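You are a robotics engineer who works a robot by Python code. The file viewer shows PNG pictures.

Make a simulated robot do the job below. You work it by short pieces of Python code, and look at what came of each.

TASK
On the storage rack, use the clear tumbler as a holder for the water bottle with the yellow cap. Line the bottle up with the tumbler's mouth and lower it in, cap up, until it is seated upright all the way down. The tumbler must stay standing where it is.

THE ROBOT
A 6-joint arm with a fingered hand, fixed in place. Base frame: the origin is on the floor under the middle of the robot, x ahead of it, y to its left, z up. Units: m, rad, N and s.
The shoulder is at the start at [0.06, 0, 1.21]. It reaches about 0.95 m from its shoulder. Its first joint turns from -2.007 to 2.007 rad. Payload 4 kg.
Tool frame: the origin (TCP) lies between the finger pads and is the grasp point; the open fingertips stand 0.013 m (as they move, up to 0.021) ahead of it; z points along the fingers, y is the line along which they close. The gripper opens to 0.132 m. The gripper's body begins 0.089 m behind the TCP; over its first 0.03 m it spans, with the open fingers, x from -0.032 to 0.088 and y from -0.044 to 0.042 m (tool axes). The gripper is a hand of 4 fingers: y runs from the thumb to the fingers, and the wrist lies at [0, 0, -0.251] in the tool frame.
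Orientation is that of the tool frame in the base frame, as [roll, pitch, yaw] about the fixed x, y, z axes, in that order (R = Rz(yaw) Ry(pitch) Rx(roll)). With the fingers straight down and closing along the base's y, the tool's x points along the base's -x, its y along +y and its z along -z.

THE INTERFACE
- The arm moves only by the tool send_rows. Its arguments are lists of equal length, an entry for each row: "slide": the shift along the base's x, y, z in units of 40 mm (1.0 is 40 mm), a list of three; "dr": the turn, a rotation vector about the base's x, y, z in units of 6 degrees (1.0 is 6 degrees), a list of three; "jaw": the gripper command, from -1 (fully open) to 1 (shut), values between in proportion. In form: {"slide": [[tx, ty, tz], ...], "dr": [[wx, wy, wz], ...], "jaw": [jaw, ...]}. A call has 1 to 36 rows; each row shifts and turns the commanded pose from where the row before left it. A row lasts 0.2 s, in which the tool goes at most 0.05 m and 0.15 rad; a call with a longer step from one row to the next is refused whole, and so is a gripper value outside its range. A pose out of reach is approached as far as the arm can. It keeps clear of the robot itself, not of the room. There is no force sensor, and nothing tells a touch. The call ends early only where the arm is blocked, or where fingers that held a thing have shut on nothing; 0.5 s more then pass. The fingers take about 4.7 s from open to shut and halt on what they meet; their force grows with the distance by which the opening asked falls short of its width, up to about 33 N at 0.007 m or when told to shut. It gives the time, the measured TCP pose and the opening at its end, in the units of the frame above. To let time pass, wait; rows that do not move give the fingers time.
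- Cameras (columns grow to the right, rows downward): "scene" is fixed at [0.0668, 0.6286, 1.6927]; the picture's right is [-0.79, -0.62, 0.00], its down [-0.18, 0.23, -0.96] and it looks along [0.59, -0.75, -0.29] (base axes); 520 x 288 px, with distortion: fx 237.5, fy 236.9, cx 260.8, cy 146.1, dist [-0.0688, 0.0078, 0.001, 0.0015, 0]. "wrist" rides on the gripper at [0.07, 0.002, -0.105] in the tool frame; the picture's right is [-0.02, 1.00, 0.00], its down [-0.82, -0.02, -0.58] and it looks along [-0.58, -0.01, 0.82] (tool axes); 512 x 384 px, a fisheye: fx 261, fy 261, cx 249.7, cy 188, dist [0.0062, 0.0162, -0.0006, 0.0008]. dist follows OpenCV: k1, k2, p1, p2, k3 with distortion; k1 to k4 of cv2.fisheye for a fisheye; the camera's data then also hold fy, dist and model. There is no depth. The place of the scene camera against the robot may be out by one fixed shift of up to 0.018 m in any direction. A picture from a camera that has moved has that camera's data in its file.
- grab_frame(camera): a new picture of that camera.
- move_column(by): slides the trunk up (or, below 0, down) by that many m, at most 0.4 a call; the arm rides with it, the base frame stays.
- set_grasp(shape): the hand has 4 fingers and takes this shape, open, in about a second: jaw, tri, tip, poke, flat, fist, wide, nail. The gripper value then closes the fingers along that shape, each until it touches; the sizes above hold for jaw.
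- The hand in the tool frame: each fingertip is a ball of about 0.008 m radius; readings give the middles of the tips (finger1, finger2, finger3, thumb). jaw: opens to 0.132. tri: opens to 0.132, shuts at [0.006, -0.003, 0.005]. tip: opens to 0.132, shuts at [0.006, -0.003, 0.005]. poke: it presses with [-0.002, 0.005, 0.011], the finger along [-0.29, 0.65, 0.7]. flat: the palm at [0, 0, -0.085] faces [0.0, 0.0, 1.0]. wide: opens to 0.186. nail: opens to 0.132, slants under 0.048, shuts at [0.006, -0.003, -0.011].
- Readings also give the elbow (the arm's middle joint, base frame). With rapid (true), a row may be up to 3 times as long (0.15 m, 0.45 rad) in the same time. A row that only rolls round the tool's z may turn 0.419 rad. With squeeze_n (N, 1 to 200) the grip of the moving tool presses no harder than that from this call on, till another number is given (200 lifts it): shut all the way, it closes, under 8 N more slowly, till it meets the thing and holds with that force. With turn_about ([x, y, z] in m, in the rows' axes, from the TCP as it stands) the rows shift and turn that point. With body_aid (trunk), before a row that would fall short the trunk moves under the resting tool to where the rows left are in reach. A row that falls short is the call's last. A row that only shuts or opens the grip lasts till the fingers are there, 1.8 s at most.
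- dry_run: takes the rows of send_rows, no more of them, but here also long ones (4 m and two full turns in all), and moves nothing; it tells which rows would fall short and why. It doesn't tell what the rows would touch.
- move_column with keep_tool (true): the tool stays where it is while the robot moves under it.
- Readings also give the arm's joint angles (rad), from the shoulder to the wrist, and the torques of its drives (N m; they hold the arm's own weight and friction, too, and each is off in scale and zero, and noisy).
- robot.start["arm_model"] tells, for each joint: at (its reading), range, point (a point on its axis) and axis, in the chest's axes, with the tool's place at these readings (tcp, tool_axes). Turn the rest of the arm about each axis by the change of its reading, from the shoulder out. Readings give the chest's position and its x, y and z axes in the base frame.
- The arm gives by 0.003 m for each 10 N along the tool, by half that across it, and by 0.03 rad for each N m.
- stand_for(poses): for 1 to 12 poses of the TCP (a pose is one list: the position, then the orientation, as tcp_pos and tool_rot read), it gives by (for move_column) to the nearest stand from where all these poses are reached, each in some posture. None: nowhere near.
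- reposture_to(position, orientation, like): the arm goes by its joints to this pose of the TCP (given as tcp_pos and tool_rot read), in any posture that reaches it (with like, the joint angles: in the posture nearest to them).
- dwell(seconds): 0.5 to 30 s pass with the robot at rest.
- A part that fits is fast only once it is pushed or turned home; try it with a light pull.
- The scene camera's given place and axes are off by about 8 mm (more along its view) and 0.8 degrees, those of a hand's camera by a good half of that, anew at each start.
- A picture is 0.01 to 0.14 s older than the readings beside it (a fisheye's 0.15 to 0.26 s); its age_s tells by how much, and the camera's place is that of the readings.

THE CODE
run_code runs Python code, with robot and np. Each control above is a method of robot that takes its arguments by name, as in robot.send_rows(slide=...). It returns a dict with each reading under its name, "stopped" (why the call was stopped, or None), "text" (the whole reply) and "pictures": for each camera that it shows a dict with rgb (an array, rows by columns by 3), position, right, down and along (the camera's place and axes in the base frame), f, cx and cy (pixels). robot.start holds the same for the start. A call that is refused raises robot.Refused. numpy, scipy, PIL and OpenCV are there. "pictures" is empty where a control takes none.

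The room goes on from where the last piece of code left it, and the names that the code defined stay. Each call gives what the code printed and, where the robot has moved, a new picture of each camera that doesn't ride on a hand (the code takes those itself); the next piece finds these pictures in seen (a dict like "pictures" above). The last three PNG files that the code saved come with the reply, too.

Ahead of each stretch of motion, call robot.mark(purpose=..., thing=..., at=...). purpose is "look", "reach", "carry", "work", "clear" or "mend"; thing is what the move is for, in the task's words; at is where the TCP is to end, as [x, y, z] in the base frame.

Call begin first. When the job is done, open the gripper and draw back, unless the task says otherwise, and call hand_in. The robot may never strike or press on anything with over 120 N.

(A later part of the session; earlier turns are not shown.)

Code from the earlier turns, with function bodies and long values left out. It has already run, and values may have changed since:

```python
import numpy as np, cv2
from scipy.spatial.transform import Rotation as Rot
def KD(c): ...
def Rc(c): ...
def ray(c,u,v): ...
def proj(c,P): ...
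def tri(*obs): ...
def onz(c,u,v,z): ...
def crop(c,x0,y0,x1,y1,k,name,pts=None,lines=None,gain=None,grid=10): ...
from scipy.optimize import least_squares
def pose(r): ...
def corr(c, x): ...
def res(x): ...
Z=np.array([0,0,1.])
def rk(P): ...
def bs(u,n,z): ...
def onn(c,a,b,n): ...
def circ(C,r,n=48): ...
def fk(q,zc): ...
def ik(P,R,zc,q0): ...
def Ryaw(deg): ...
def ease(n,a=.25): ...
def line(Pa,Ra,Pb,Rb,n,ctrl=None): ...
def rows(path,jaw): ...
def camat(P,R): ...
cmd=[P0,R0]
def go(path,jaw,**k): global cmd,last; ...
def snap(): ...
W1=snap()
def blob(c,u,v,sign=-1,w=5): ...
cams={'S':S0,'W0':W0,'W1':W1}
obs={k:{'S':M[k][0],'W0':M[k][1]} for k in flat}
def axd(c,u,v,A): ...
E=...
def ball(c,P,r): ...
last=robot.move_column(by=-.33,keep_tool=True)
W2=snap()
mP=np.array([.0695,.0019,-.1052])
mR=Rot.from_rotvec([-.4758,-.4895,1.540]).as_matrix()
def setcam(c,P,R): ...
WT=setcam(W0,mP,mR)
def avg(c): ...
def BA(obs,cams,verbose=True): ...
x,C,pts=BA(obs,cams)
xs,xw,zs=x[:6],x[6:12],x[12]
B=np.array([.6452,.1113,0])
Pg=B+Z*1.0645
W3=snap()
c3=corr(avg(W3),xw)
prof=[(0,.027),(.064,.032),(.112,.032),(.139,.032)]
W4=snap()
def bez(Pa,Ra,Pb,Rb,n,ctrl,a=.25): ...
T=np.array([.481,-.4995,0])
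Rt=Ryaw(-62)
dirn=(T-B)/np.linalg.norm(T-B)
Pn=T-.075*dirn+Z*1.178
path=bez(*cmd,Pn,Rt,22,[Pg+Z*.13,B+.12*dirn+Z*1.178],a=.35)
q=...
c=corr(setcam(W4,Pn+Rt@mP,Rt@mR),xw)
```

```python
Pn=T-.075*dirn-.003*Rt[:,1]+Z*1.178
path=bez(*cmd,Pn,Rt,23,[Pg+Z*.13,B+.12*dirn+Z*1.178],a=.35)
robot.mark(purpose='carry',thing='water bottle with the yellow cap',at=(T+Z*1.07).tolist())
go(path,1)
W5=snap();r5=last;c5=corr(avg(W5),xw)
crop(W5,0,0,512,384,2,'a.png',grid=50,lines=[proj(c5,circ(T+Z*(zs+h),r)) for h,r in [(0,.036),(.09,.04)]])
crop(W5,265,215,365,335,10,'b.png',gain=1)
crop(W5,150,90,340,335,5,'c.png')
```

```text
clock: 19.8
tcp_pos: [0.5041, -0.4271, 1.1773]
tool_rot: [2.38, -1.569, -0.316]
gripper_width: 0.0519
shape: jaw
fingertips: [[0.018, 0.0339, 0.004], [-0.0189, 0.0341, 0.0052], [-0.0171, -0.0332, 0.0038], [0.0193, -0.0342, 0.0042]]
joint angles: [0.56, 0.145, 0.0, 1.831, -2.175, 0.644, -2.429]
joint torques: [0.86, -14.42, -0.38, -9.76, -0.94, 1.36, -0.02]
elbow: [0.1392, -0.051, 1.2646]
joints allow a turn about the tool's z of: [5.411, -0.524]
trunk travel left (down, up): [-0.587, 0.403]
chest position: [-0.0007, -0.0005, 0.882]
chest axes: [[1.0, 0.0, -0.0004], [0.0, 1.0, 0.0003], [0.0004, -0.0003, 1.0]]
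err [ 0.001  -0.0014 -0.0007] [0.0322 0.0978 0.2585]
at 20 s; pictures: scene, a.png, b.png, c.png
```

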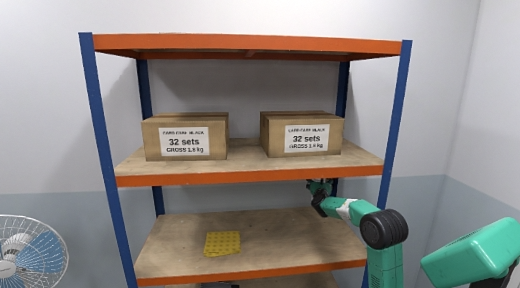

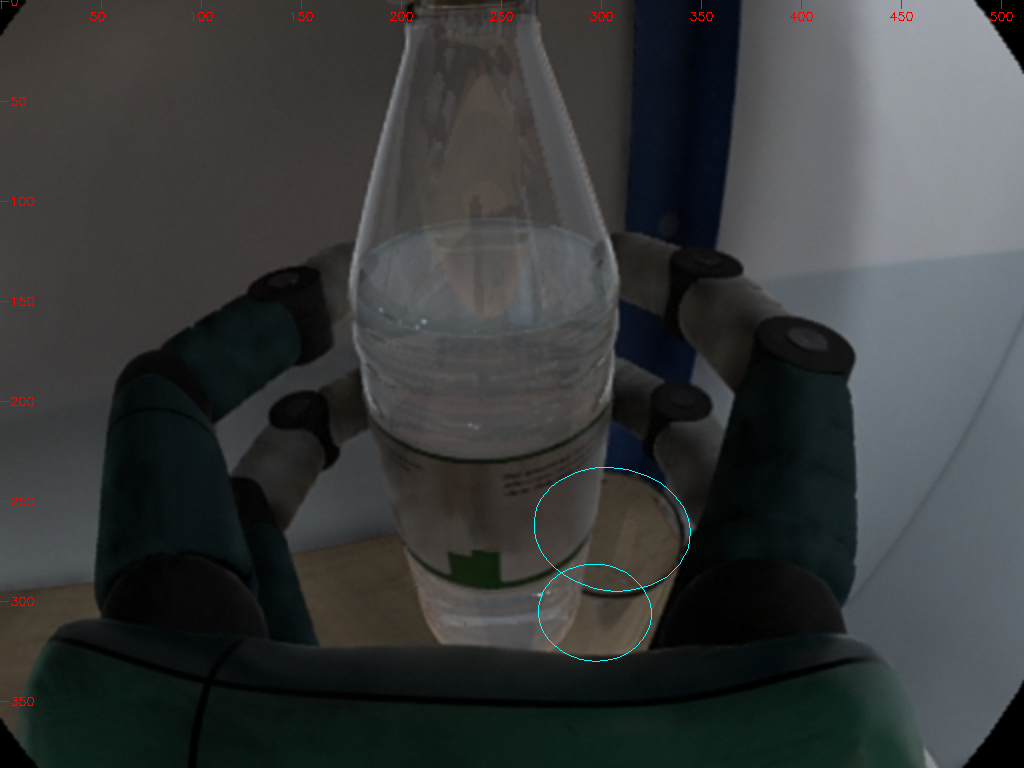

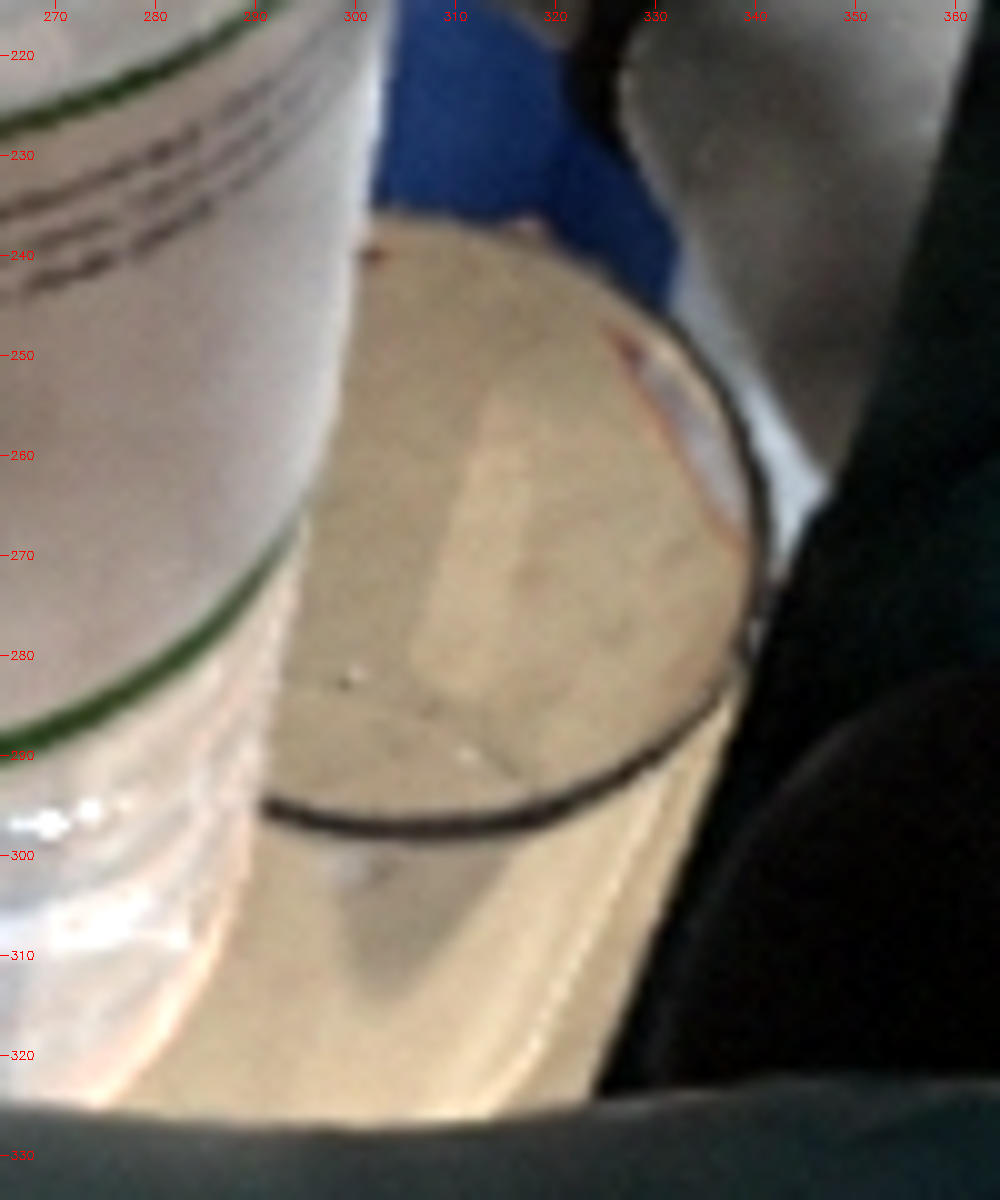

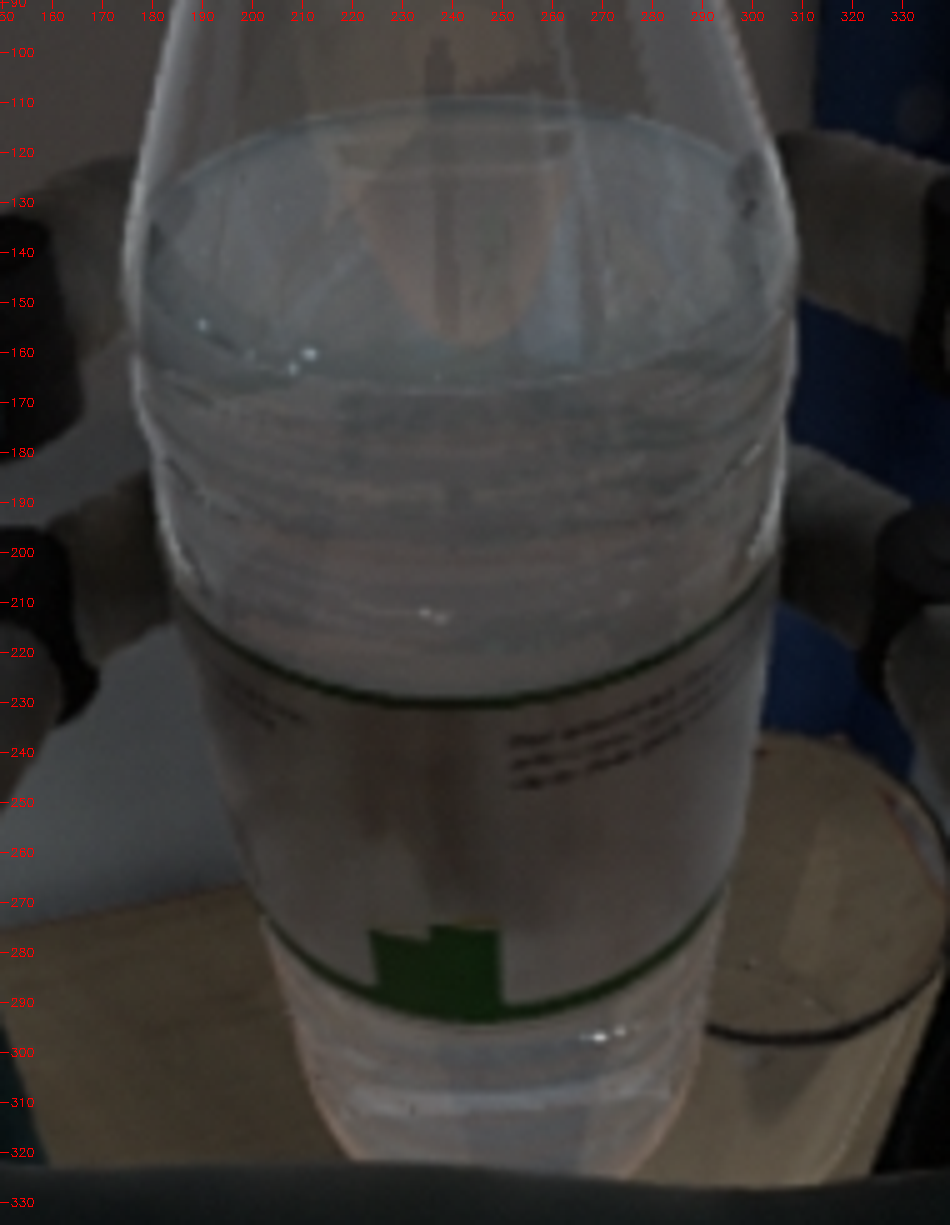

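```python
def cd(c,Cn,r,p):
    L=proj(c,circ(Cn,r,720));out=[]
    for q in p:
        i=np.argmin(np.linalg.norm(L[:-1]-q,axis=1));t=L[i+1]-L[i];t/=np.linalg.norm(t);w=np.array(q)-L[i];out.append(t[0]*w[1]-t[1]*w[0])
    return np.array(out)
rim5=[(291.5,295),(296,296.4),(301,297.2),(307,297.5),(313,297),(319,295.5),(325,292.5),(330,289.3),(335,285.3),(340.3,274),(340.7,268),(339.7,261),(337,255),(333,249),(325,242),(317,238),(310,236.3),(303,235.7)]
for z in (1.033,1.036,1.039):
    o=least_squares(lambda p:cd(c5,[p[0],p[1],z],p[2],rim5),[.481,-.497,.038],x_scale=.01,diff_step=1e-4);print(z,o.x,o.fun.std())
# W3 into the adjustment
cams['W3']=W3
for k in ('white3','knot3'): print(k,proj(c3,pts[k]))
obs['white3']['W3']=blob(W3,171.7,312.3,1,7);obs['knot3']['W3']=blob(W3,498,157.8,-1,4)
x,C,pts=BA(obs,cams);xs,xw,zs=x[:6],x[6:12],x[12];c5=corr(avg(W5),xw)
def f(p):
    return np.r_[cd(c5,p[:3],p[3],rim5),cd(C['W3'],p[:3],p[3],[(492,107),(497,109),(502.5,111),(510.5,114),(496,104),(508,109)])*.5,(proj(C['W1'],p[:3])[0]-(473.6,91.8))*.7]
o=least_squares(f,[.481,-.497,1.036,.038],x_scale=.01,diff_step=1e-4);print('rim',o.x,o.fun.round(1));rimfit=o.x
E3=[(184,208),(189.7,230),(195.3,255),(200.5,270),(307.8,200),(304.5,230),(300.3,253),(296.5,266)]
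E2=E+[('W3',*p) for p in E3]
o=least_squares(lambda p:[(axd(C[c],u,v,p)[0]-p[2])*{'S':.2,'W0':.5,'W1':1,'W3':1.5}[c] for c,u,v in E2],[.65,.11,.032]);print('bottle',o.x,o.fun)
c3n=C['W3']
for h in (0,.12):
    Pb=np.r_[o.x[:2],zs+h];inc=Rc(c3n).T@(Pb-c3n['position']);wt=corr(WT,xw);print(h,'tool',wt['position']+Rc(wt)@inc,'now',c5['position']+Rc(c5)@inc)
print(cmd[0])
crop(W5,265,215,365,335,10,'b.png',gain=1,lines=[proj(c5,circ(rimfit[:3],rimfit[3])),proj(c5,circ([*rimfit[:2],zs],.036)),proj(c5,circ([*rimfit[:2],zs+.005],.033))])
```

```text
1.033 [ 0.4836 -0.4975  0.0402] 0.3294860848763515
1.036 [ 0.4831 -0.4952  0.0396] 0.3294828588282112
1.039 [ 0.4825 -0.4928  0.039 ] 0.32948101368364635
white3 [[132.1154 280.6745]]
knot3 [[497.9595 157.0159]]
950.7718794938163 [ 0.0004  0.0215  0.0544 -0.0048  0.02   -0.014   0.0015  0.0069 -0.0017
  0.0179  0.0164  0.0227  0.9589]
[0.003  0.0031 0.0033 0.0031 0.0028 0.0025 0.0007 0.0006 0.001  0.0019
 0.002  0.0024 0.0014]
[-0.6 -0.1 -1.4 -0.3  0.5 -1.9  0.3 -2.  -0.7 -0.3 -0.2 -0.8 -0.9  1.5
 -0.7  1.6]
knot1 [ 0.7101 -0.153   0.9589] {'S': [-0.3, -0.0], 'W0': [0.6, 0.5], 'W1': [0.4, 0.1], 'W2': [0.4, -0.7]}
knot2 [ 0.6335 -0.1757  0.9589] {'S': [-0.2, -0.1], 'W0': [0.3, 0.3], 'W1': [0.5, -0.4]}
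white [0.9911 0.0293 0.9589] {'S': [0.6, -0.3], 'W0': [-0.4, 0.1], 'W1': [-0.1, 0.4], 'W2': [-0.3, 0.3]}
knot3 [ 0.4436 -0.4017  0.9589] {'S': [-0.6, -0.3], 'W0': [-0.1, 1.2], 'W3': [1.7, 0.2]}
red [0.8268 0.139  0.9589] {'S': [0.3, -0.2], 'W0': [-0.2, -1.1], 'W1': [-0.3, -0.5], 'W2': [-0.3, -0.3]}
knot4 [ 0.385  -0.4426  0.9589] {'S': [0.3, 0.5], 'W0': [-0.5, -1.3], 'W1': [-1.4, 0.0], 'W2': [-1.0, 0.3]}
white3 [0.6973 0.1753 0.9589] {'S': [0.1, 0.8], 'W1': [1.2, 0.7], 'W2': [1.4, 0.9], 'W3': [-2.0, -0.9]}
rim [ 0.481  -0.491   1.0457  0.0381] [-0.4 -0.   0.1  0.3  0.4  0.4 -0.1 -0.2  0.2 -0.6 -0.9 -0.7 -0.6 -0.1
  0.6  0.9  0.7  0.4 -0.2 -0.   0.2  2.   0.   0.5 -5.5 -2.1]
bottle [0.6439 0.1235 0.0299] [-0.0166 -0.0166 -0.0172  0.0192  0.0196  0.0192  0.0039  0.0037 -0.0011
 -0.0015 -0.0043  0.0048  0.0084  0.0085  0.0095  0.0089 -0.0091 -0.0094
 -0.0108 -0.0128]
0 tool [-0.1187  0.0098 -0.0105] now [ 0.4911 -0.4218  1.0587]
0.12 tool [ 0.0013  0.0071 -0.0088] now [ 0.4945 -0.4222  1.1787]
[ 0.5031 -0.4257  1.178 ]
at 20 s; pictures: b.png
```

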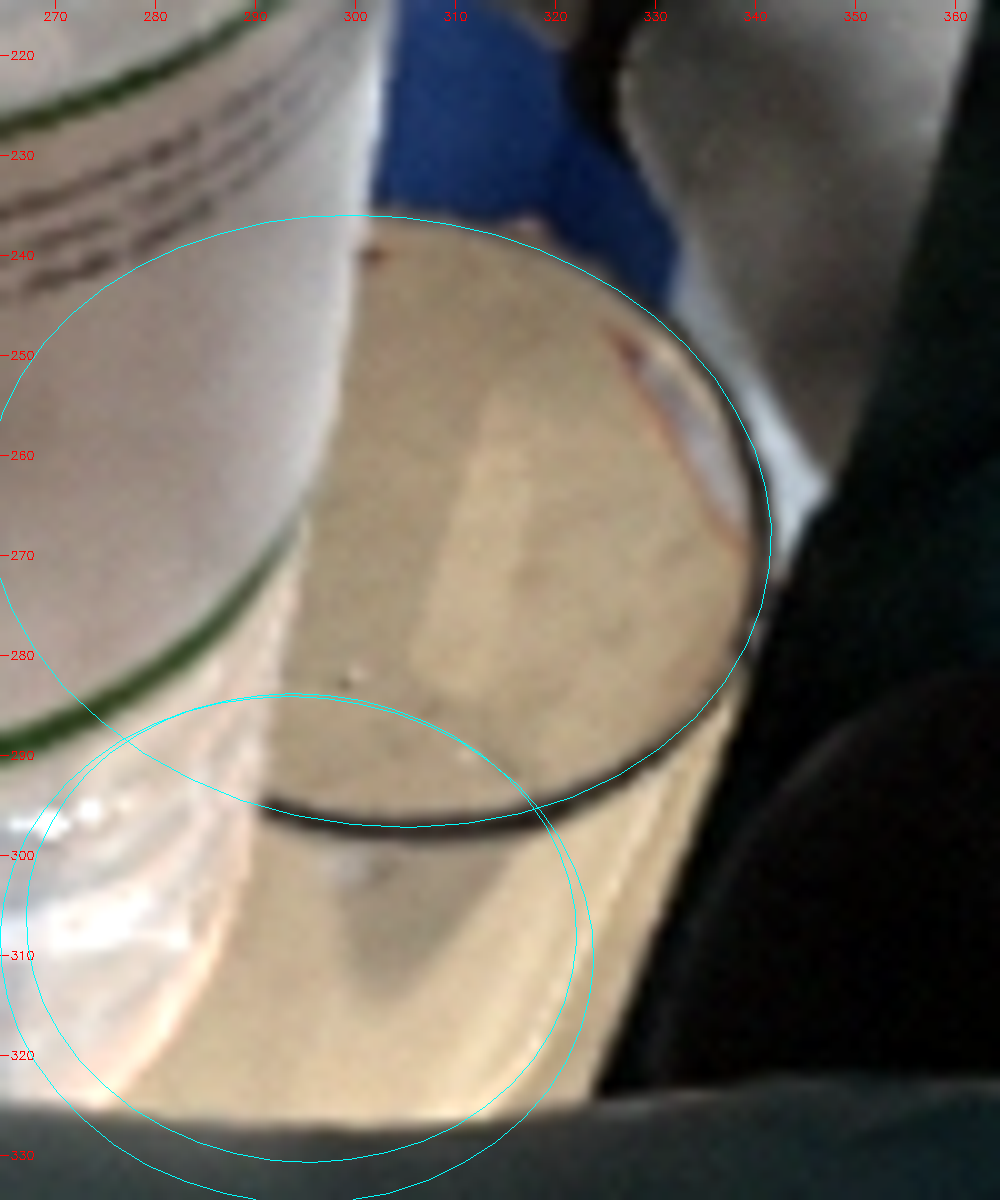

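```python
obs['white4']={'W1':blob(W1,195.3,225.8,1),'W2':blob(W2,195.3,225.8,1),'W3':obs['white3'].pop('W3')}
x,C,pts=BA(obs,cams);xs,xw,zs=x[:6],x[6:12],x[12];c5=corr(avg(W5),xw)
o=least_squares(f,[.481,-.497,1.036,.038],x_scale=.01,diff_step=1e-4);print('rim',o.x,o.fun.round(1));rimfit=o.x
o=least_squares(lambda p:[(axd(C[c],u,v,p)[0]-p[2])*{'S':.2,'W0':.5,'W1':1,'W3':1.5}[c] for c,u,v in E2],[.645,.111,.032]);print('bottle',o.x,o.fun);bf=o.x
c3n=C['W3'];wt=corr(WT,xw);binc=[]
for h in (0,.12):
    Pb=np.r_[bf[:2],zs+h];inc=Rc(c3n).T@(Pb-c3n['position']);binc.append(inc);print(h,'tool',wt['position']+Rc(wt)@inc,'now',c5['position']+Rc(c5)@inc)
print(cmd[0])
crop(W5,265,215,365,335,10,'b.png',gain=1,lines=[proj(c5,circ(rimfit[:3],rimfit[3])),proj(c5,circ([*rimfit[:2],zs],.036)),proj(c5,circ([*rimfit[:2],zs+.005],.033))])
crop(W5,150,90,340,335,5,'a.png',gain=1,lines=[proj(c3n,circ([*bf[:2],zs+h],r)) for h,r in [(0,.027),(.01,bf[2]),(.064,bf[2]),(.112,bf[2]),(.137,bf[2])]])
crop(W3,452,85,512,165,12,'c.png',gain=1,lines=[proj(c3n,circ(rimfit[:3],rimfit[3])),proj(c3n,circ([*rimfit[:2],zs],.036)),proj(c3n,circ([*rimfit[:2],zs+.005],.033))])
```

```text
14.77691736855785 [ 0.0057  0.0137  0.0103  0.0068  0.0094 -0.0005  0.0043  0.0047 -0.002
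 -0.0029 -0.0043  0.0102  0.9464]
[0.0031 0.0032 0.0036 0.003  0.0028 0.0025 0.0007 0.0006 0.001  0.0019
 0.002  0.0024 0.0015]
[-0.1  0.2 -0.2  0.6  0.3  0.3 -0.5 -0.1  0.2 -0.   0.4 -0.6 -0.1 -0.
  0.1  0.6]
knot1 [ 0.7388 -0.1691  0.9464] {'S': [0.1, 0.1], 'W0': [0.1, -0.0], 'W1': [0.2, 0.1], 'W2': [-0.1, -0.5]}
knot2 [ 0.6567 -0.192   0.9464] {'S': [0.1, -0.0], 'W0': [0.0, -0.0], 'W1': [-0.0, 0.0]}
white [1.0473 0.026  0.9464] {'S': [-0.0, -0.0], 'W0': [-0.0, 0.1], 'W1': [0.1, 0.1], 'W2': [-0.1, 0.1]}
knot3 [ 0.4528 -0.4276  0.9464] {'S': [-0.0, -0.1], 'W0': [0.0, -0.1], 'W3': [-0.1, -0.1]}
red [0.8668 0.142  0.9464] {'S': [0.1, -0.2], 'W0': [-0.1, -0.1], 'W1': [-0.0, -0.1], 'W2': [-0.0, 0.2]}
knot4 [ 0.3963 -0.4719  0.9464] {'S': [-0.0, 0.1], 'W0': [-0.1, 0.2], 'W1': [-0.1, -0.1], 'W2': [0.1, 0.4]}
white3 [0.728  0.1787 0.9464] {'S': [0.0, 0.1], 'W1': [-0.1, -0.1], 'W2': [0.1, 0.1]}
white4 [0.6774 0.1668 0.9464] {'W1': [-0.0, 0.0], 'W2': [0.0, -0.0], 'W3': [0.0, -0.0]}
rim [ 0.4827 -0.4945  1.0371  0.0393] [-0.5 -0.2 -0.   0.2  0.4  0.4 -0.  -0.   0.5 -0.1 -0.5 -0.4 -0.5 -0.1
  0.4  0.5  0.3 -0.1  0.  -0.1 -0.1  0.2 -0.2 -0.  -0.8 -0.3]
bottle [0.6439 0.1118 0.0323] [ 0.0009  0.0011  0.0009 -0.0003 -0.0001 -0.0007 -0.0003 -0.0007 -0.0002
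 -0.0002  0.0003 -0.0001 -0.0005 -0.0007  0.0001 -0.0007  0.0006  0.0012
  0.0005 -0.0012]
0 tool [-0.1191  0.0006 -0.001 ] now [ 0.5036 -0.4258  1.0583]
0.12 tool [ 0.0009  0.0006 -0.0006] now [ 0.5041 -0.4263  1.1783]
[ 0.5031 -0.4257  1.178 ]
at 20 s; pictures: b.png, a.png, c.png
```

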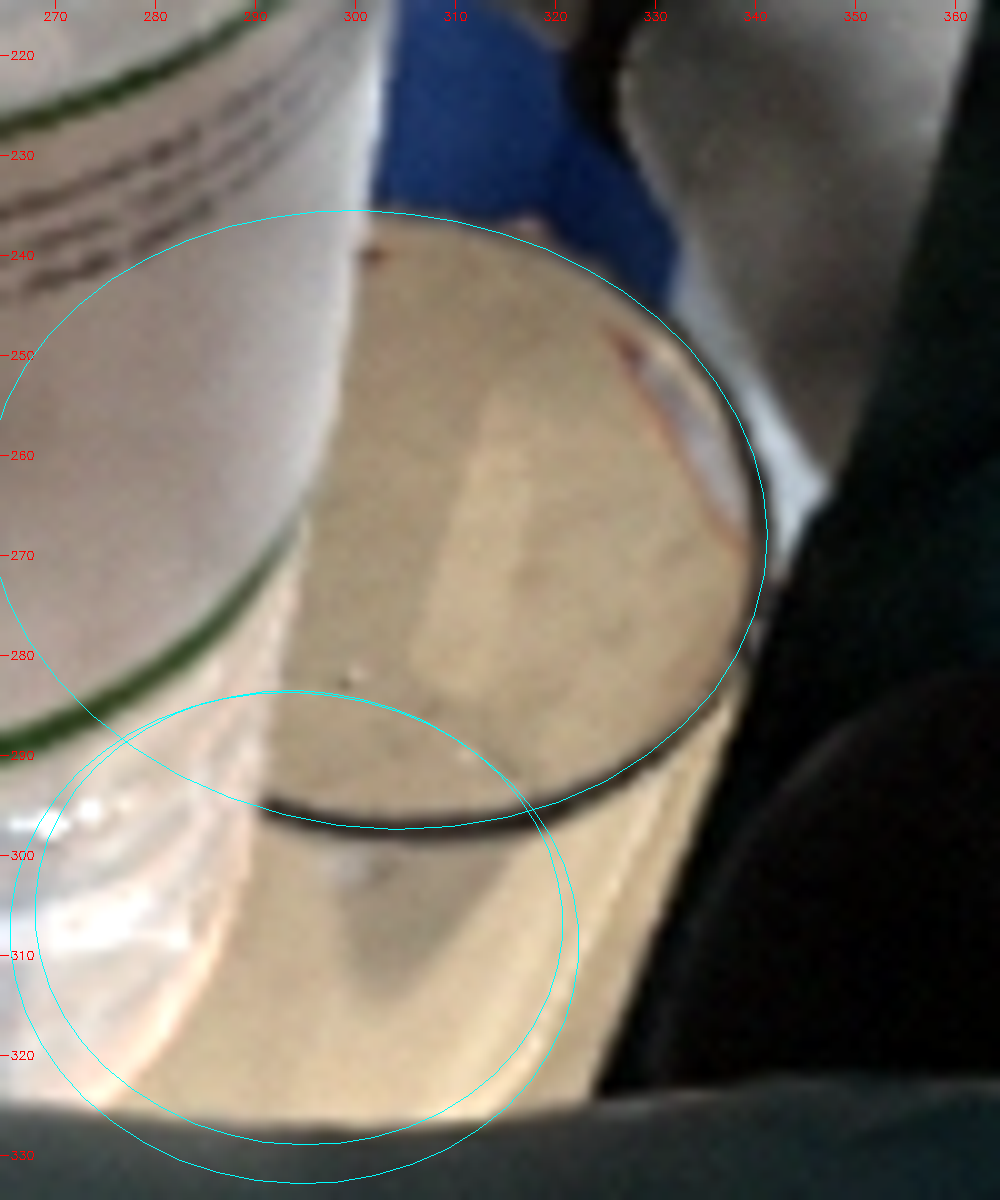

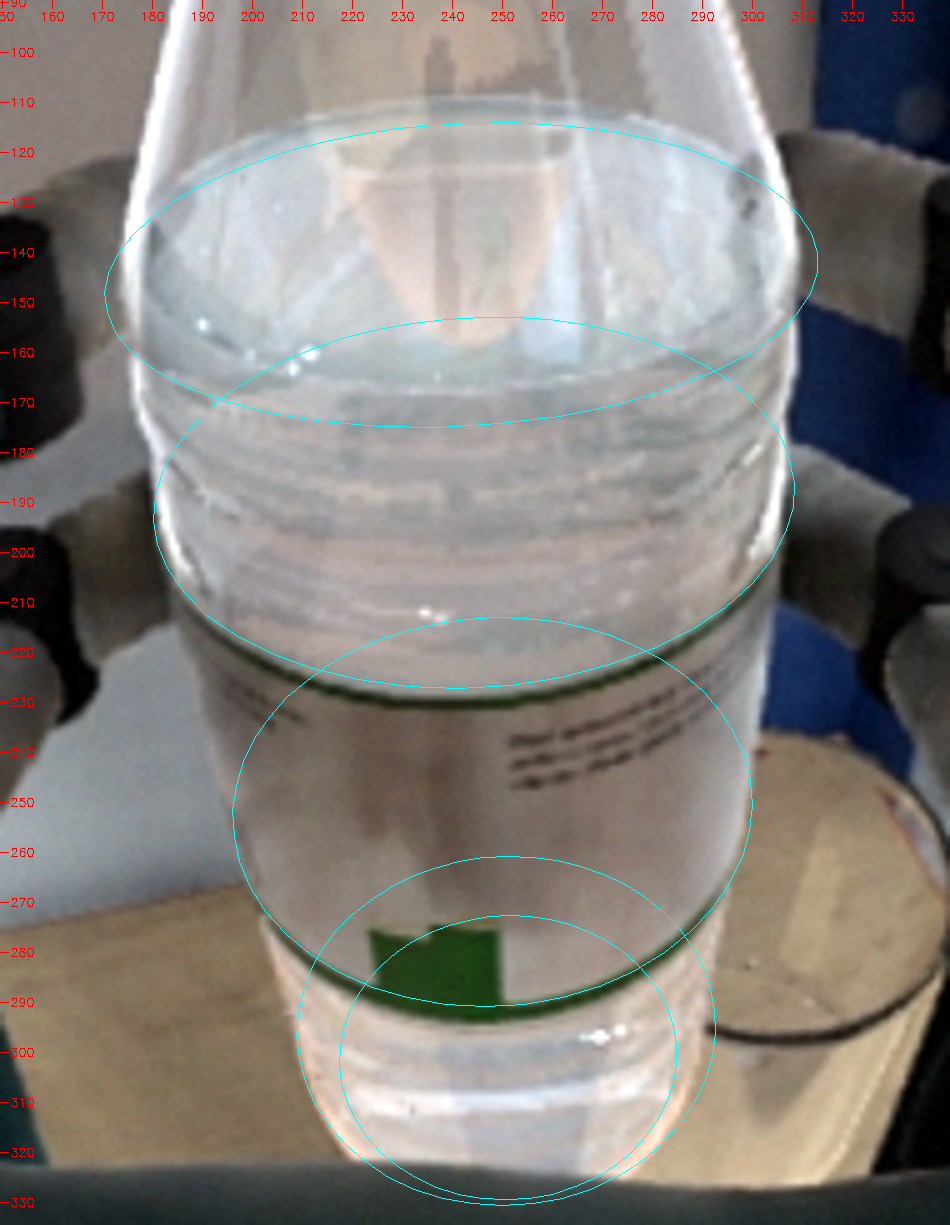

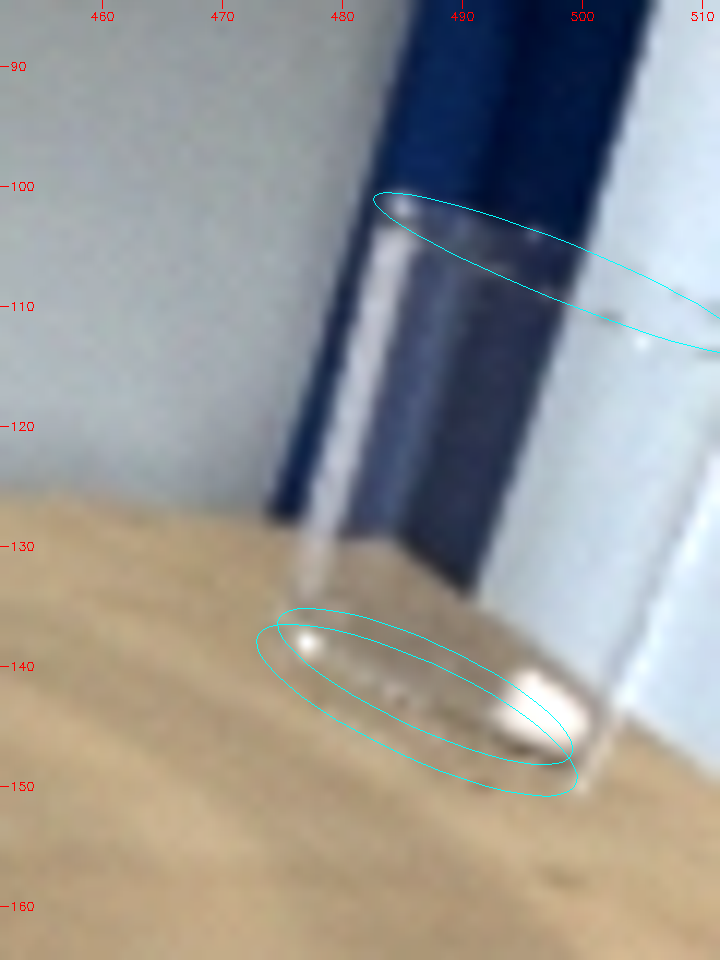

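```python
T=np.array([.4825,-.4948,0])
Pa=cmd[0]+np.array([.4825-.5036,-.4948+.4258,-.011])
robot.mark(purpose='carry',thing='water bottle with the yellow cap',at=[Pa[0],Pa[1],1.07])
go(line(*cmd,Pa,Rt,7,ctrl=[np.r_[((cmd[0]+Pa)/2)[:2],cmd[0][2]]]),1)
W6=snap();r6=last;c6=corr(avg(W6),xw)
print([c6['position']+Rc(c6)@i for i in binc])
crop(W6,180,240,320,335,9,'a.png',gain=1,lines=[proj(c6,circ(rimfit[:3],rimfit[3]))])
crop(W6,180,240,320,335,9,'b.png',gain=1)
crop(seen['scene'],295,170,365,235,12,'c.png',gain=1)
```

```text
clock: 21.6
tcp_pos: [0.4822, -0.4936, 1.1676]
tool_rot: [2.481, -1.567, -0.418]
gripper_width: 0.0519
shape: jaw
fingertips: [[0.018, 0.0339, 0.004], [-0.0189, 0.0341, 0.0052], [-0.0171, -0.0332, 0.0038], [0.0193, -0.0342, 0.0042]]
joint angles: [0.733, 0.209, 0.0, 1.778, -2.417, 0.534, -2.222]
joint torques: [1.41, -16.2, -0.29, -10.17, -0.8, 1.44, 0.03]
elbow: [0.1457, -0.0783, 1.2565]
joints allow a turn about the tool's z of: [5.236, -0.698]
trunk travel left (down, up): [-0.587, 0.403]
chest position: [-0.0008, -0.0005, 0.882]
chest axes: [[1.0, 0.0, -0.0002], [0.0, 1.0, 0.0002], [0.0002, -0.0002, 1.0]]
err [0.0002 0.0011 0.0006] [0.0886 0.1986 0.2012]
[array([ 0.4809, -0.4928,  1.0482]), array([ 0.4814, -0.4934,  1.1682])]
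at 22 s; pictures: scene, a.png, b.png, c.png
```

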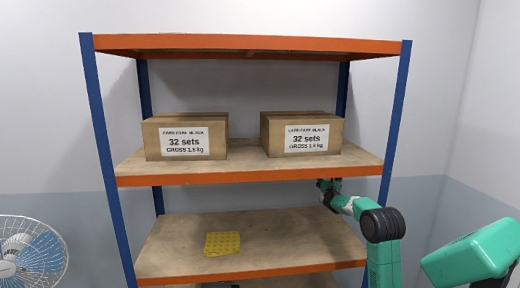

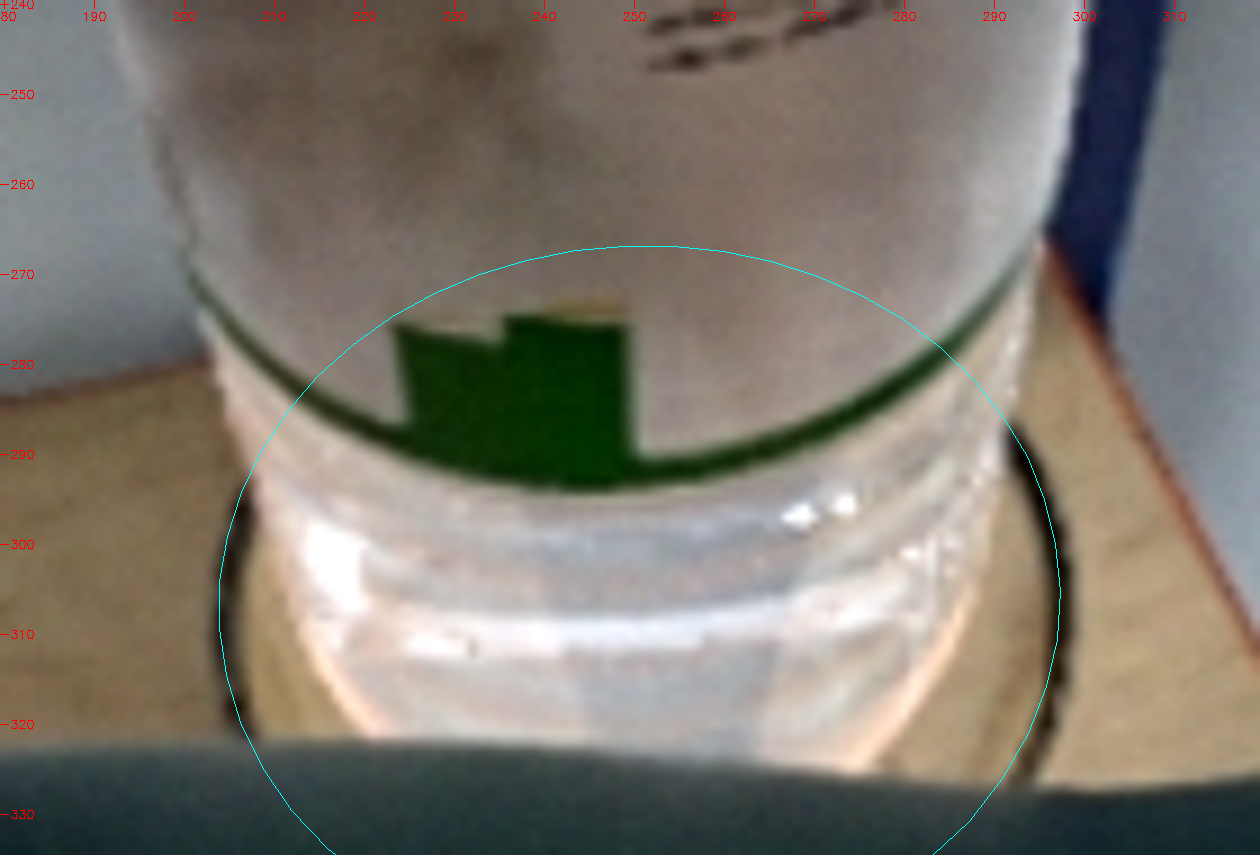

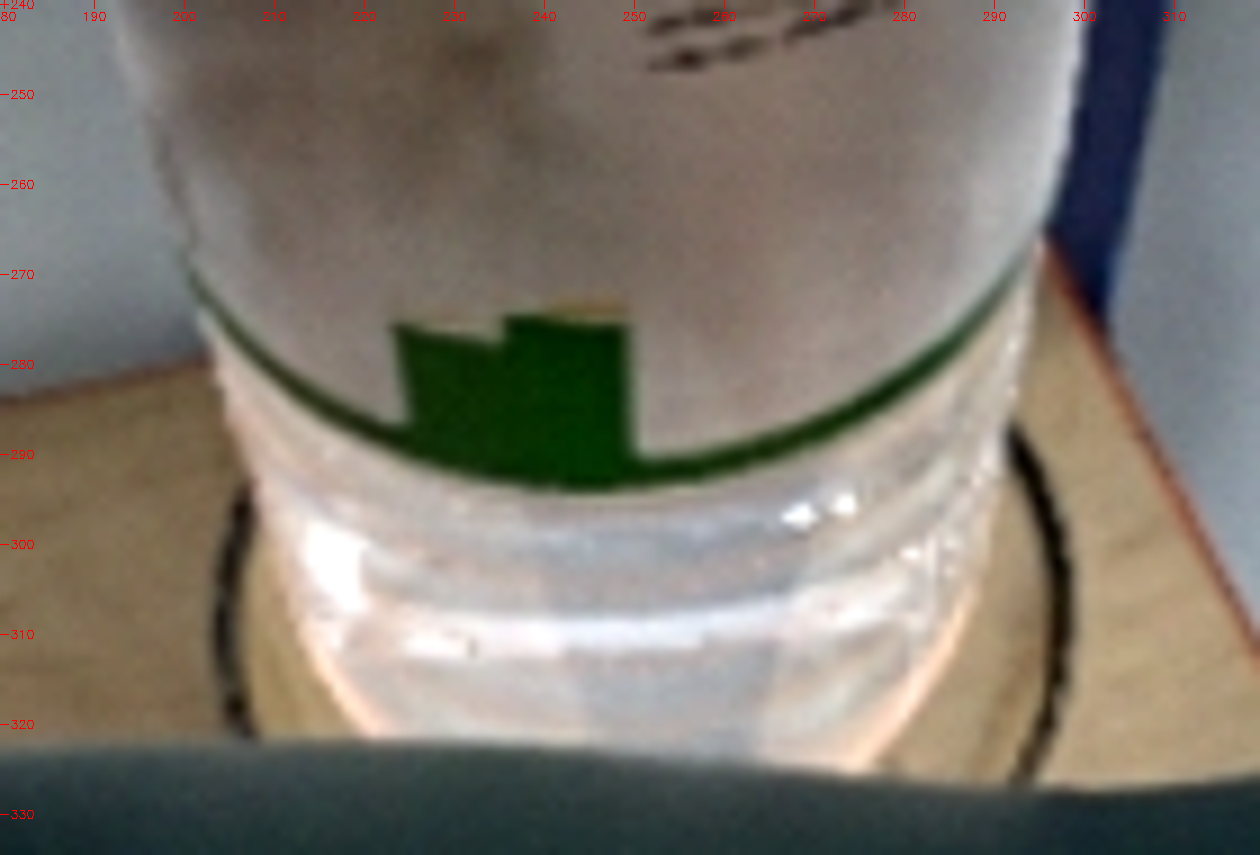

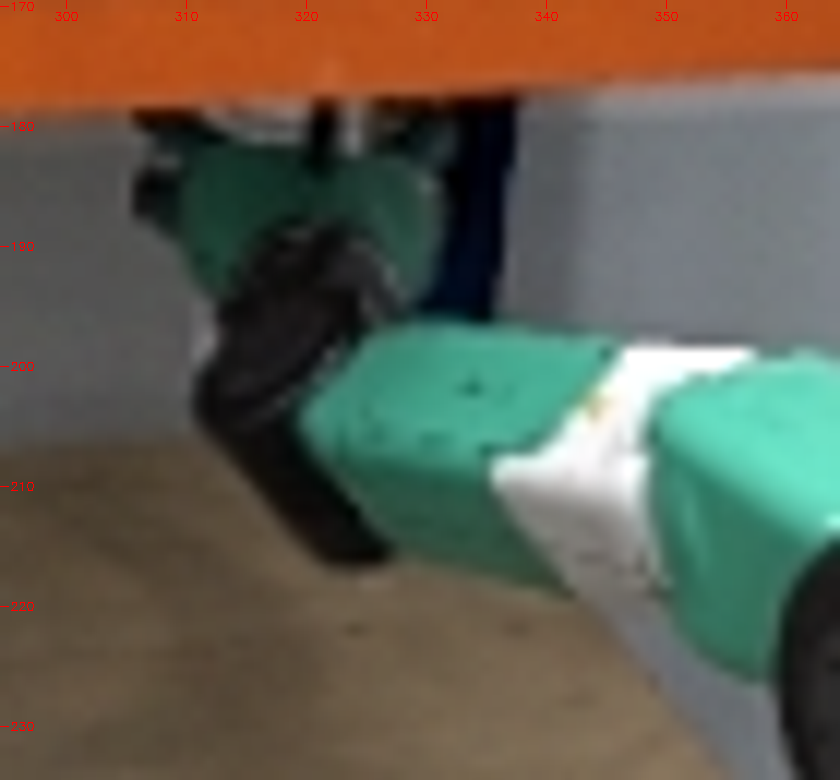

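```python
rim6=[(207,294.5),(205.5,300),(204.6,305),(204.3,310),(205,315),(206.5,320),(292.3,287.5),(294.5,292),(296.3,298),(297.5,304),(297.5,310),(296.8,316),(295,322),(293,326)]
o=least_squares(lambda p:cd(c6,[p[0],p[1],1.037],p[2],rim6),[.481,-.497,.038],x_scale=.01,diff_step=1e-4);print(o.x,o.fun.round(1))
b6=c6['position']+Rc(c6)@binc[0];d=np.r_[o.x[:2],0]-b6*[1,1,0];print('offset',d,Rt.T@d)
o=least_squares(lambda p:np.r_[cd(c6,p[:3],p[3],rim6),cd(c5,p[:3],p[3],rim5)],rimfit,x_scale=.01,diff_step=1e-4);print(o.x)
Pd=cmd[0]*[1,1,0]+Z*1.068
p=line(*cmd,Pd,Rt,8)+line(Pd,Rt,Pd-.13*Rt[:,2]+.02*Z,Rt,8)[1:]
q=np.array(last['joint angles'])
for P,R in p[::2]:
    q=ik(P,R,.882,q);pp=fk(q,.882)[2];print(rk(P).round(3),q.round(2),rk(pp[3]).round(2),rk(pp[4]).round(2),rk(pp[5]).round(2))
print(robot.dry_run(**rows(p,1))['text'])
```

```text
[ 0.4816 -0.4935  0.0392] [ 0.3 -0.1 -0.1  0.1 -0.  -0.2  0.4  0.1 -0.4 -0.3 -0.3 -0.   0.3  0.4]
offset [ 0.0007 -0.0007  0.    ] [ 0.     -0.0003  0.0009]
[ 0.4823 -0.4946  1.0369  0.0392]
[-0.009  0.691  1.167] [ 0.73  0.21 -0.    1.78 -2.41  0.54 -2.23] [0.05 0.16 1.26] [0.05 0.26 1.25] [0.06 0.45 1.17]
[-0.009  0.691  1.147] [ 0.73  0.23 -0.    1.82 -2.47  0.59 -2.15] [0.05 0.17 1.25] [0.05 0.27 1.24] [0.06 0.45 1.15]
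[-0.009  0.691  1.118] [ 0.73  0.26 -0.    1.89 -2.55  0.66 -2.06] [0.05 0.18 1.25] [0.06 0.28 1.23] [0.06 0.45 1.12]
[-0.009  0.691  1.088] [ 0.73  0.3   0.    1.94 -2.61  0.74 -1.98] [0.05 0.19 1.24] [0.06 0.29 1.21] [0.06 0.45 1.09]
[-0.009  0.691  1.068] [ 0.73  0.32  0.    1.97 -2.64  0.79 -1.94] [0.05 0.2  1.24] [0.06 0.3  1.2 ] [0.06 0.45 1.07]
[-0.001  0.666  1.072] [ 0.71  0.27  0.    2.05 -2.62  0.82 -1.95] [0.05 0.18 1.25] [0.06 0.28 1.21] [0.07 0.43 1.07]
[0.01  0.628 1.078] [ 0.67  0.18  0.    2.16 -2.57  0.85 -1.97] [0.05 0.15 1.26] [0.07 0.24 1.22] [0.08 0.39 1.08]
[0.022 0.591 1.084] [ 0.62  0.09 -0.    2.26 -2.52  0.88 -2.  ] [0.05 0.11 1.27] [0.07 0.21 1.23] [0.1  0.35 1.08]
[0.029 0.566 1.088] [ 0.58  0.03 -0.    2.31 -2.47  0.89 -2.03] [0.05 0.09 1.27] [0.07 0.18 1.23] [0.1  0.33 1.09]
every row is in reach
fingertips at the last pose, as now bent (base frame): [[0.394, -0.399, 1.106], [0.394, -0.399, 1.07], [0.452, -0.367, 1.07], [0.452, -0.367, 1.107]]
at 22 s; pictures: scene
```

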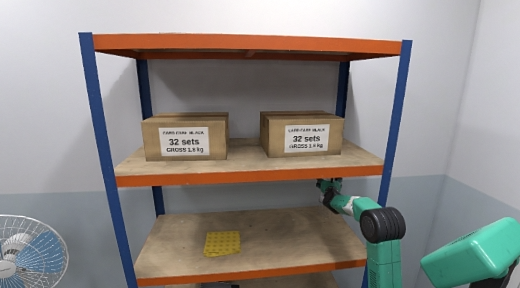

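```python
Pd=(cmd[0]+np.array([.0005,-.0006,0]))*[1,1,0]+Z*1.075
robot.mark(purpose='carry',thing='water bottle with the yellow cap',at=[Pd[0],Pd[1],1.068])
go(line(*cmd,Pd,Rt,13),1)
W7=snap();r7=last;c7=corr(avg(W7),xw)
print([c7['position']+Rc(c7)@i for i in binc])
crop(W7,130,90,360,335,5,'a.png',gain=1,lines=[proj(c7,circ(rimfit[:3],rimfit[3]))])
crop(W7,130,90,360,335,5,'b.png',gain=1)
```

```text
clock: 24.3
tcp_pos: [0.4827, -0.4948, 1.0777]
tool_rot: [1.622, -1.569, 0.442]
gripper_width: 0.0519
shape: jaw
fingertips: [[0.018, 0.0339, 0.004], [-0.0189, 0.0341, 0.0052], [-0.0171, -0.0332, 0.0038], [0.0193, -0.0342, 0.0042]]
joint angles: [0.731, 0.312, 0.0, 1.96, -2.632, 0.768, -1.955]
joint torques: [1.32, -15.93, -0.43, -8.24, -0.42, 1.29, -0.05]
elbow: [0.1762, -0.1046, 1.2433]
joints allow a turn about the tool's z of: [4.887, -1.047]
trunk travel left (down, up): [-0.587, 0.403]
chest position: [-0.0009, -0.0005, 0.882]
chest axes: [[1.0, 0.0, -0.0002], [0.0, 1.0, 0.0002], [0.0002, -0.0002, 1.0]]
err [0.0002 0.0005 0.0027] [-0.0438  0.0931  0.2585]
[array([ 0.4823, -0.4935,  0.9577]), array([ 0.4826, -0.494 ,  1.0777])]
at 24 s; pictures: scene, a.png, b.png
```

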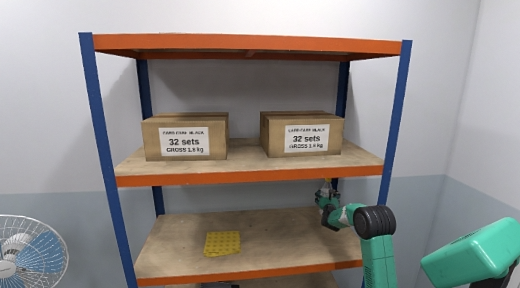

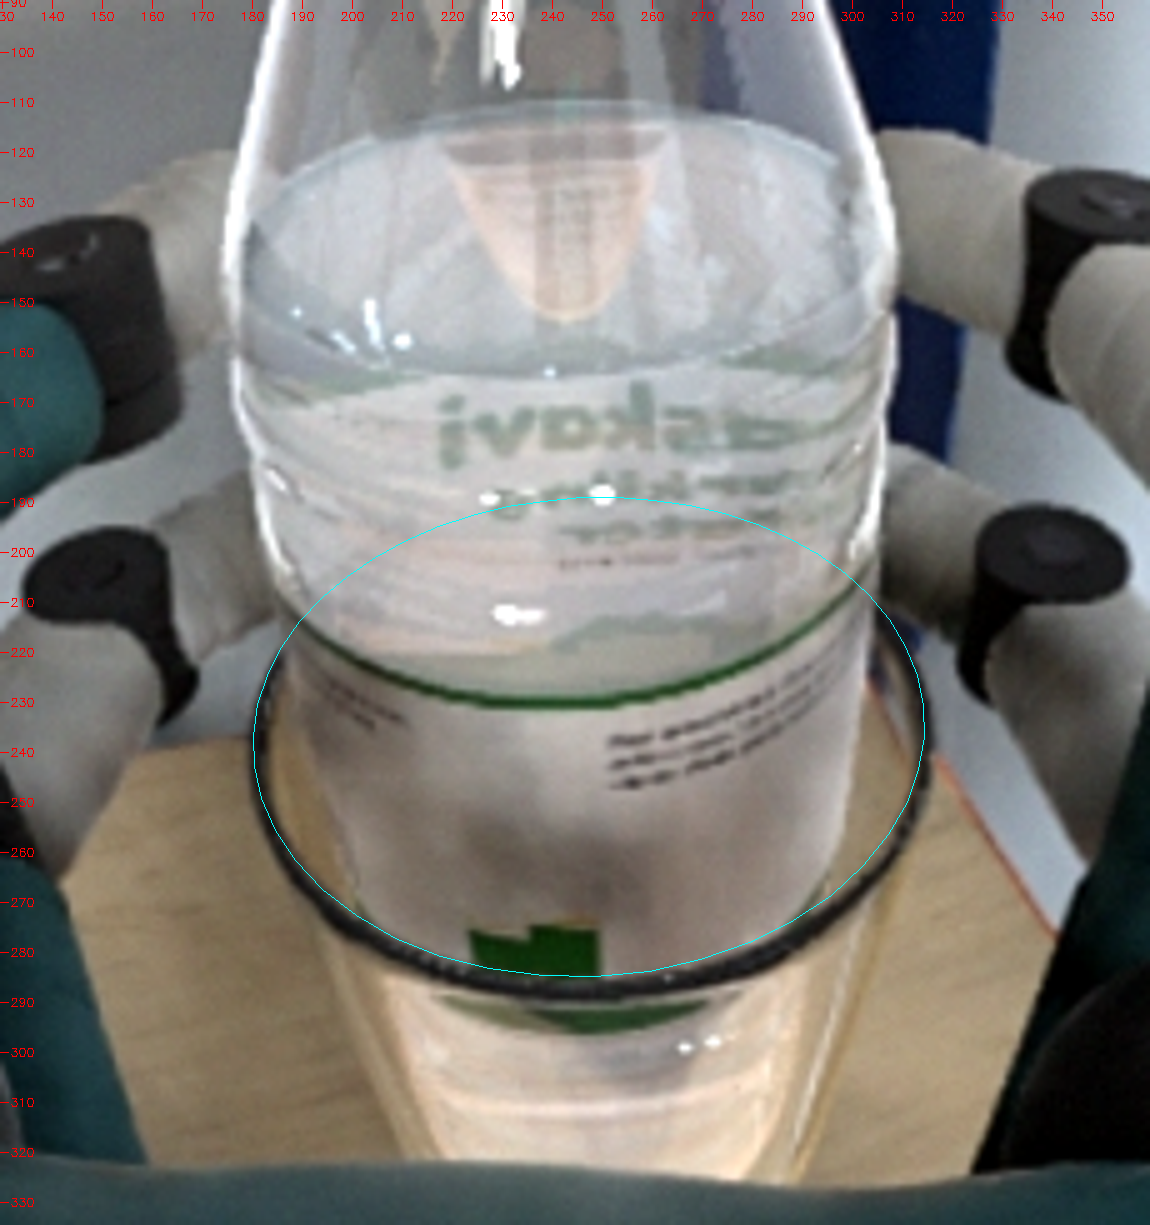

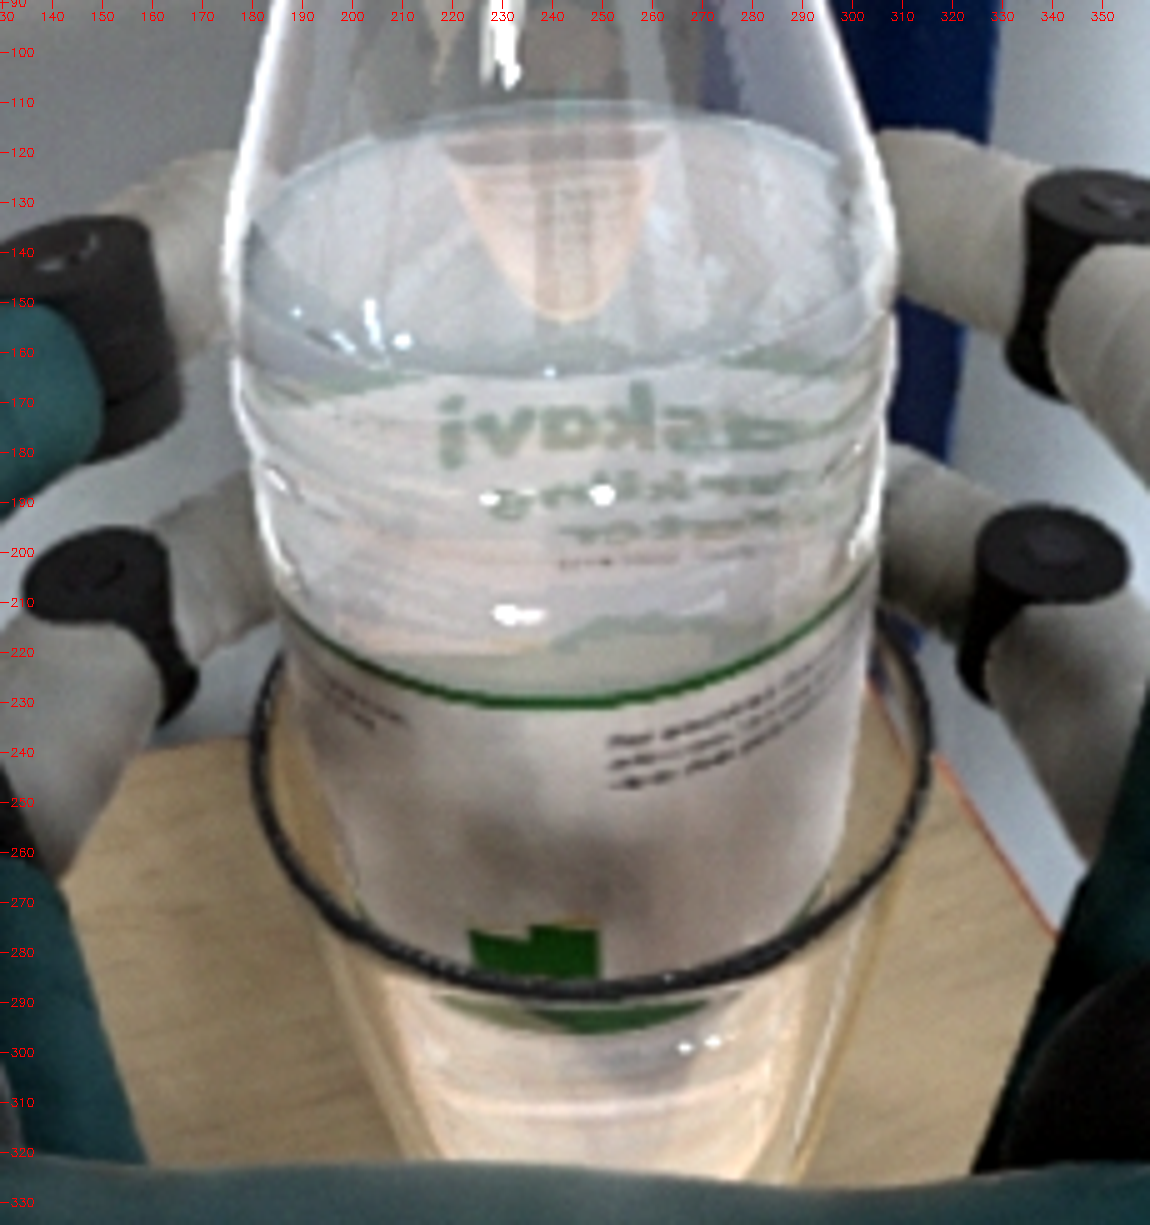

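```python
go(line(*cmd,cmd[0]-Z*.008-.0007*Rt[:,2],Rt,4),1)
W8=snap();r8=last;c8=corr(avg(W8),xw)
print([c8['position']+Rc(c8)@i for i in binc])
crop(W8,130,90,360,335,5,'a.png',gain=1,lines=[proj(c8,circ(rimfit[:3],rimfit[3]))])
```

```text
clock: 25.2
tcp_pos: [0.4827, -0.4941, 1.0757]
tool_rot: [-0.055, -1.56, 2.12]
gripper_width: 0.052
shape: jaw
fingertips: [[0.018, 0.0339, 0.004], [-0.0189, 0.0341, 0.0052], [-0.0171, -0.0332, 0.0038], [0.0193, -0.0342, 0.0042]]
joint angles: [0.733, 0.316, 0.0, 1.967, -2.644, 0.789, -1.941]
joint torques: [1.74, -6.67, -0.4, 0.16, 0.65, -1.87, 0.05]
elbow: [0.177, -0.1035, 1.2416]
joints allow a turn about the tool's z of: [4.887, -1.047]
trunk travel left (down, up): [-0.587, 0.403]
chest position: [-0.0013, -0.0, 0.8822]
chest axes: [[1.0, 0.0, 0.0004], [0.0, 1.0, -0.0004], [-0.0004, 0.0004, 1.0]]
err [0.0005 0.0005 0.0087] [-0.5285 -0.3215  0.3158]
[array([ 0.4824, -0.4946,  0.957 ]), array([ 0.4819, -0.494 ,  1.077 ])]
at 25 s; pictures: scene, a.png
```

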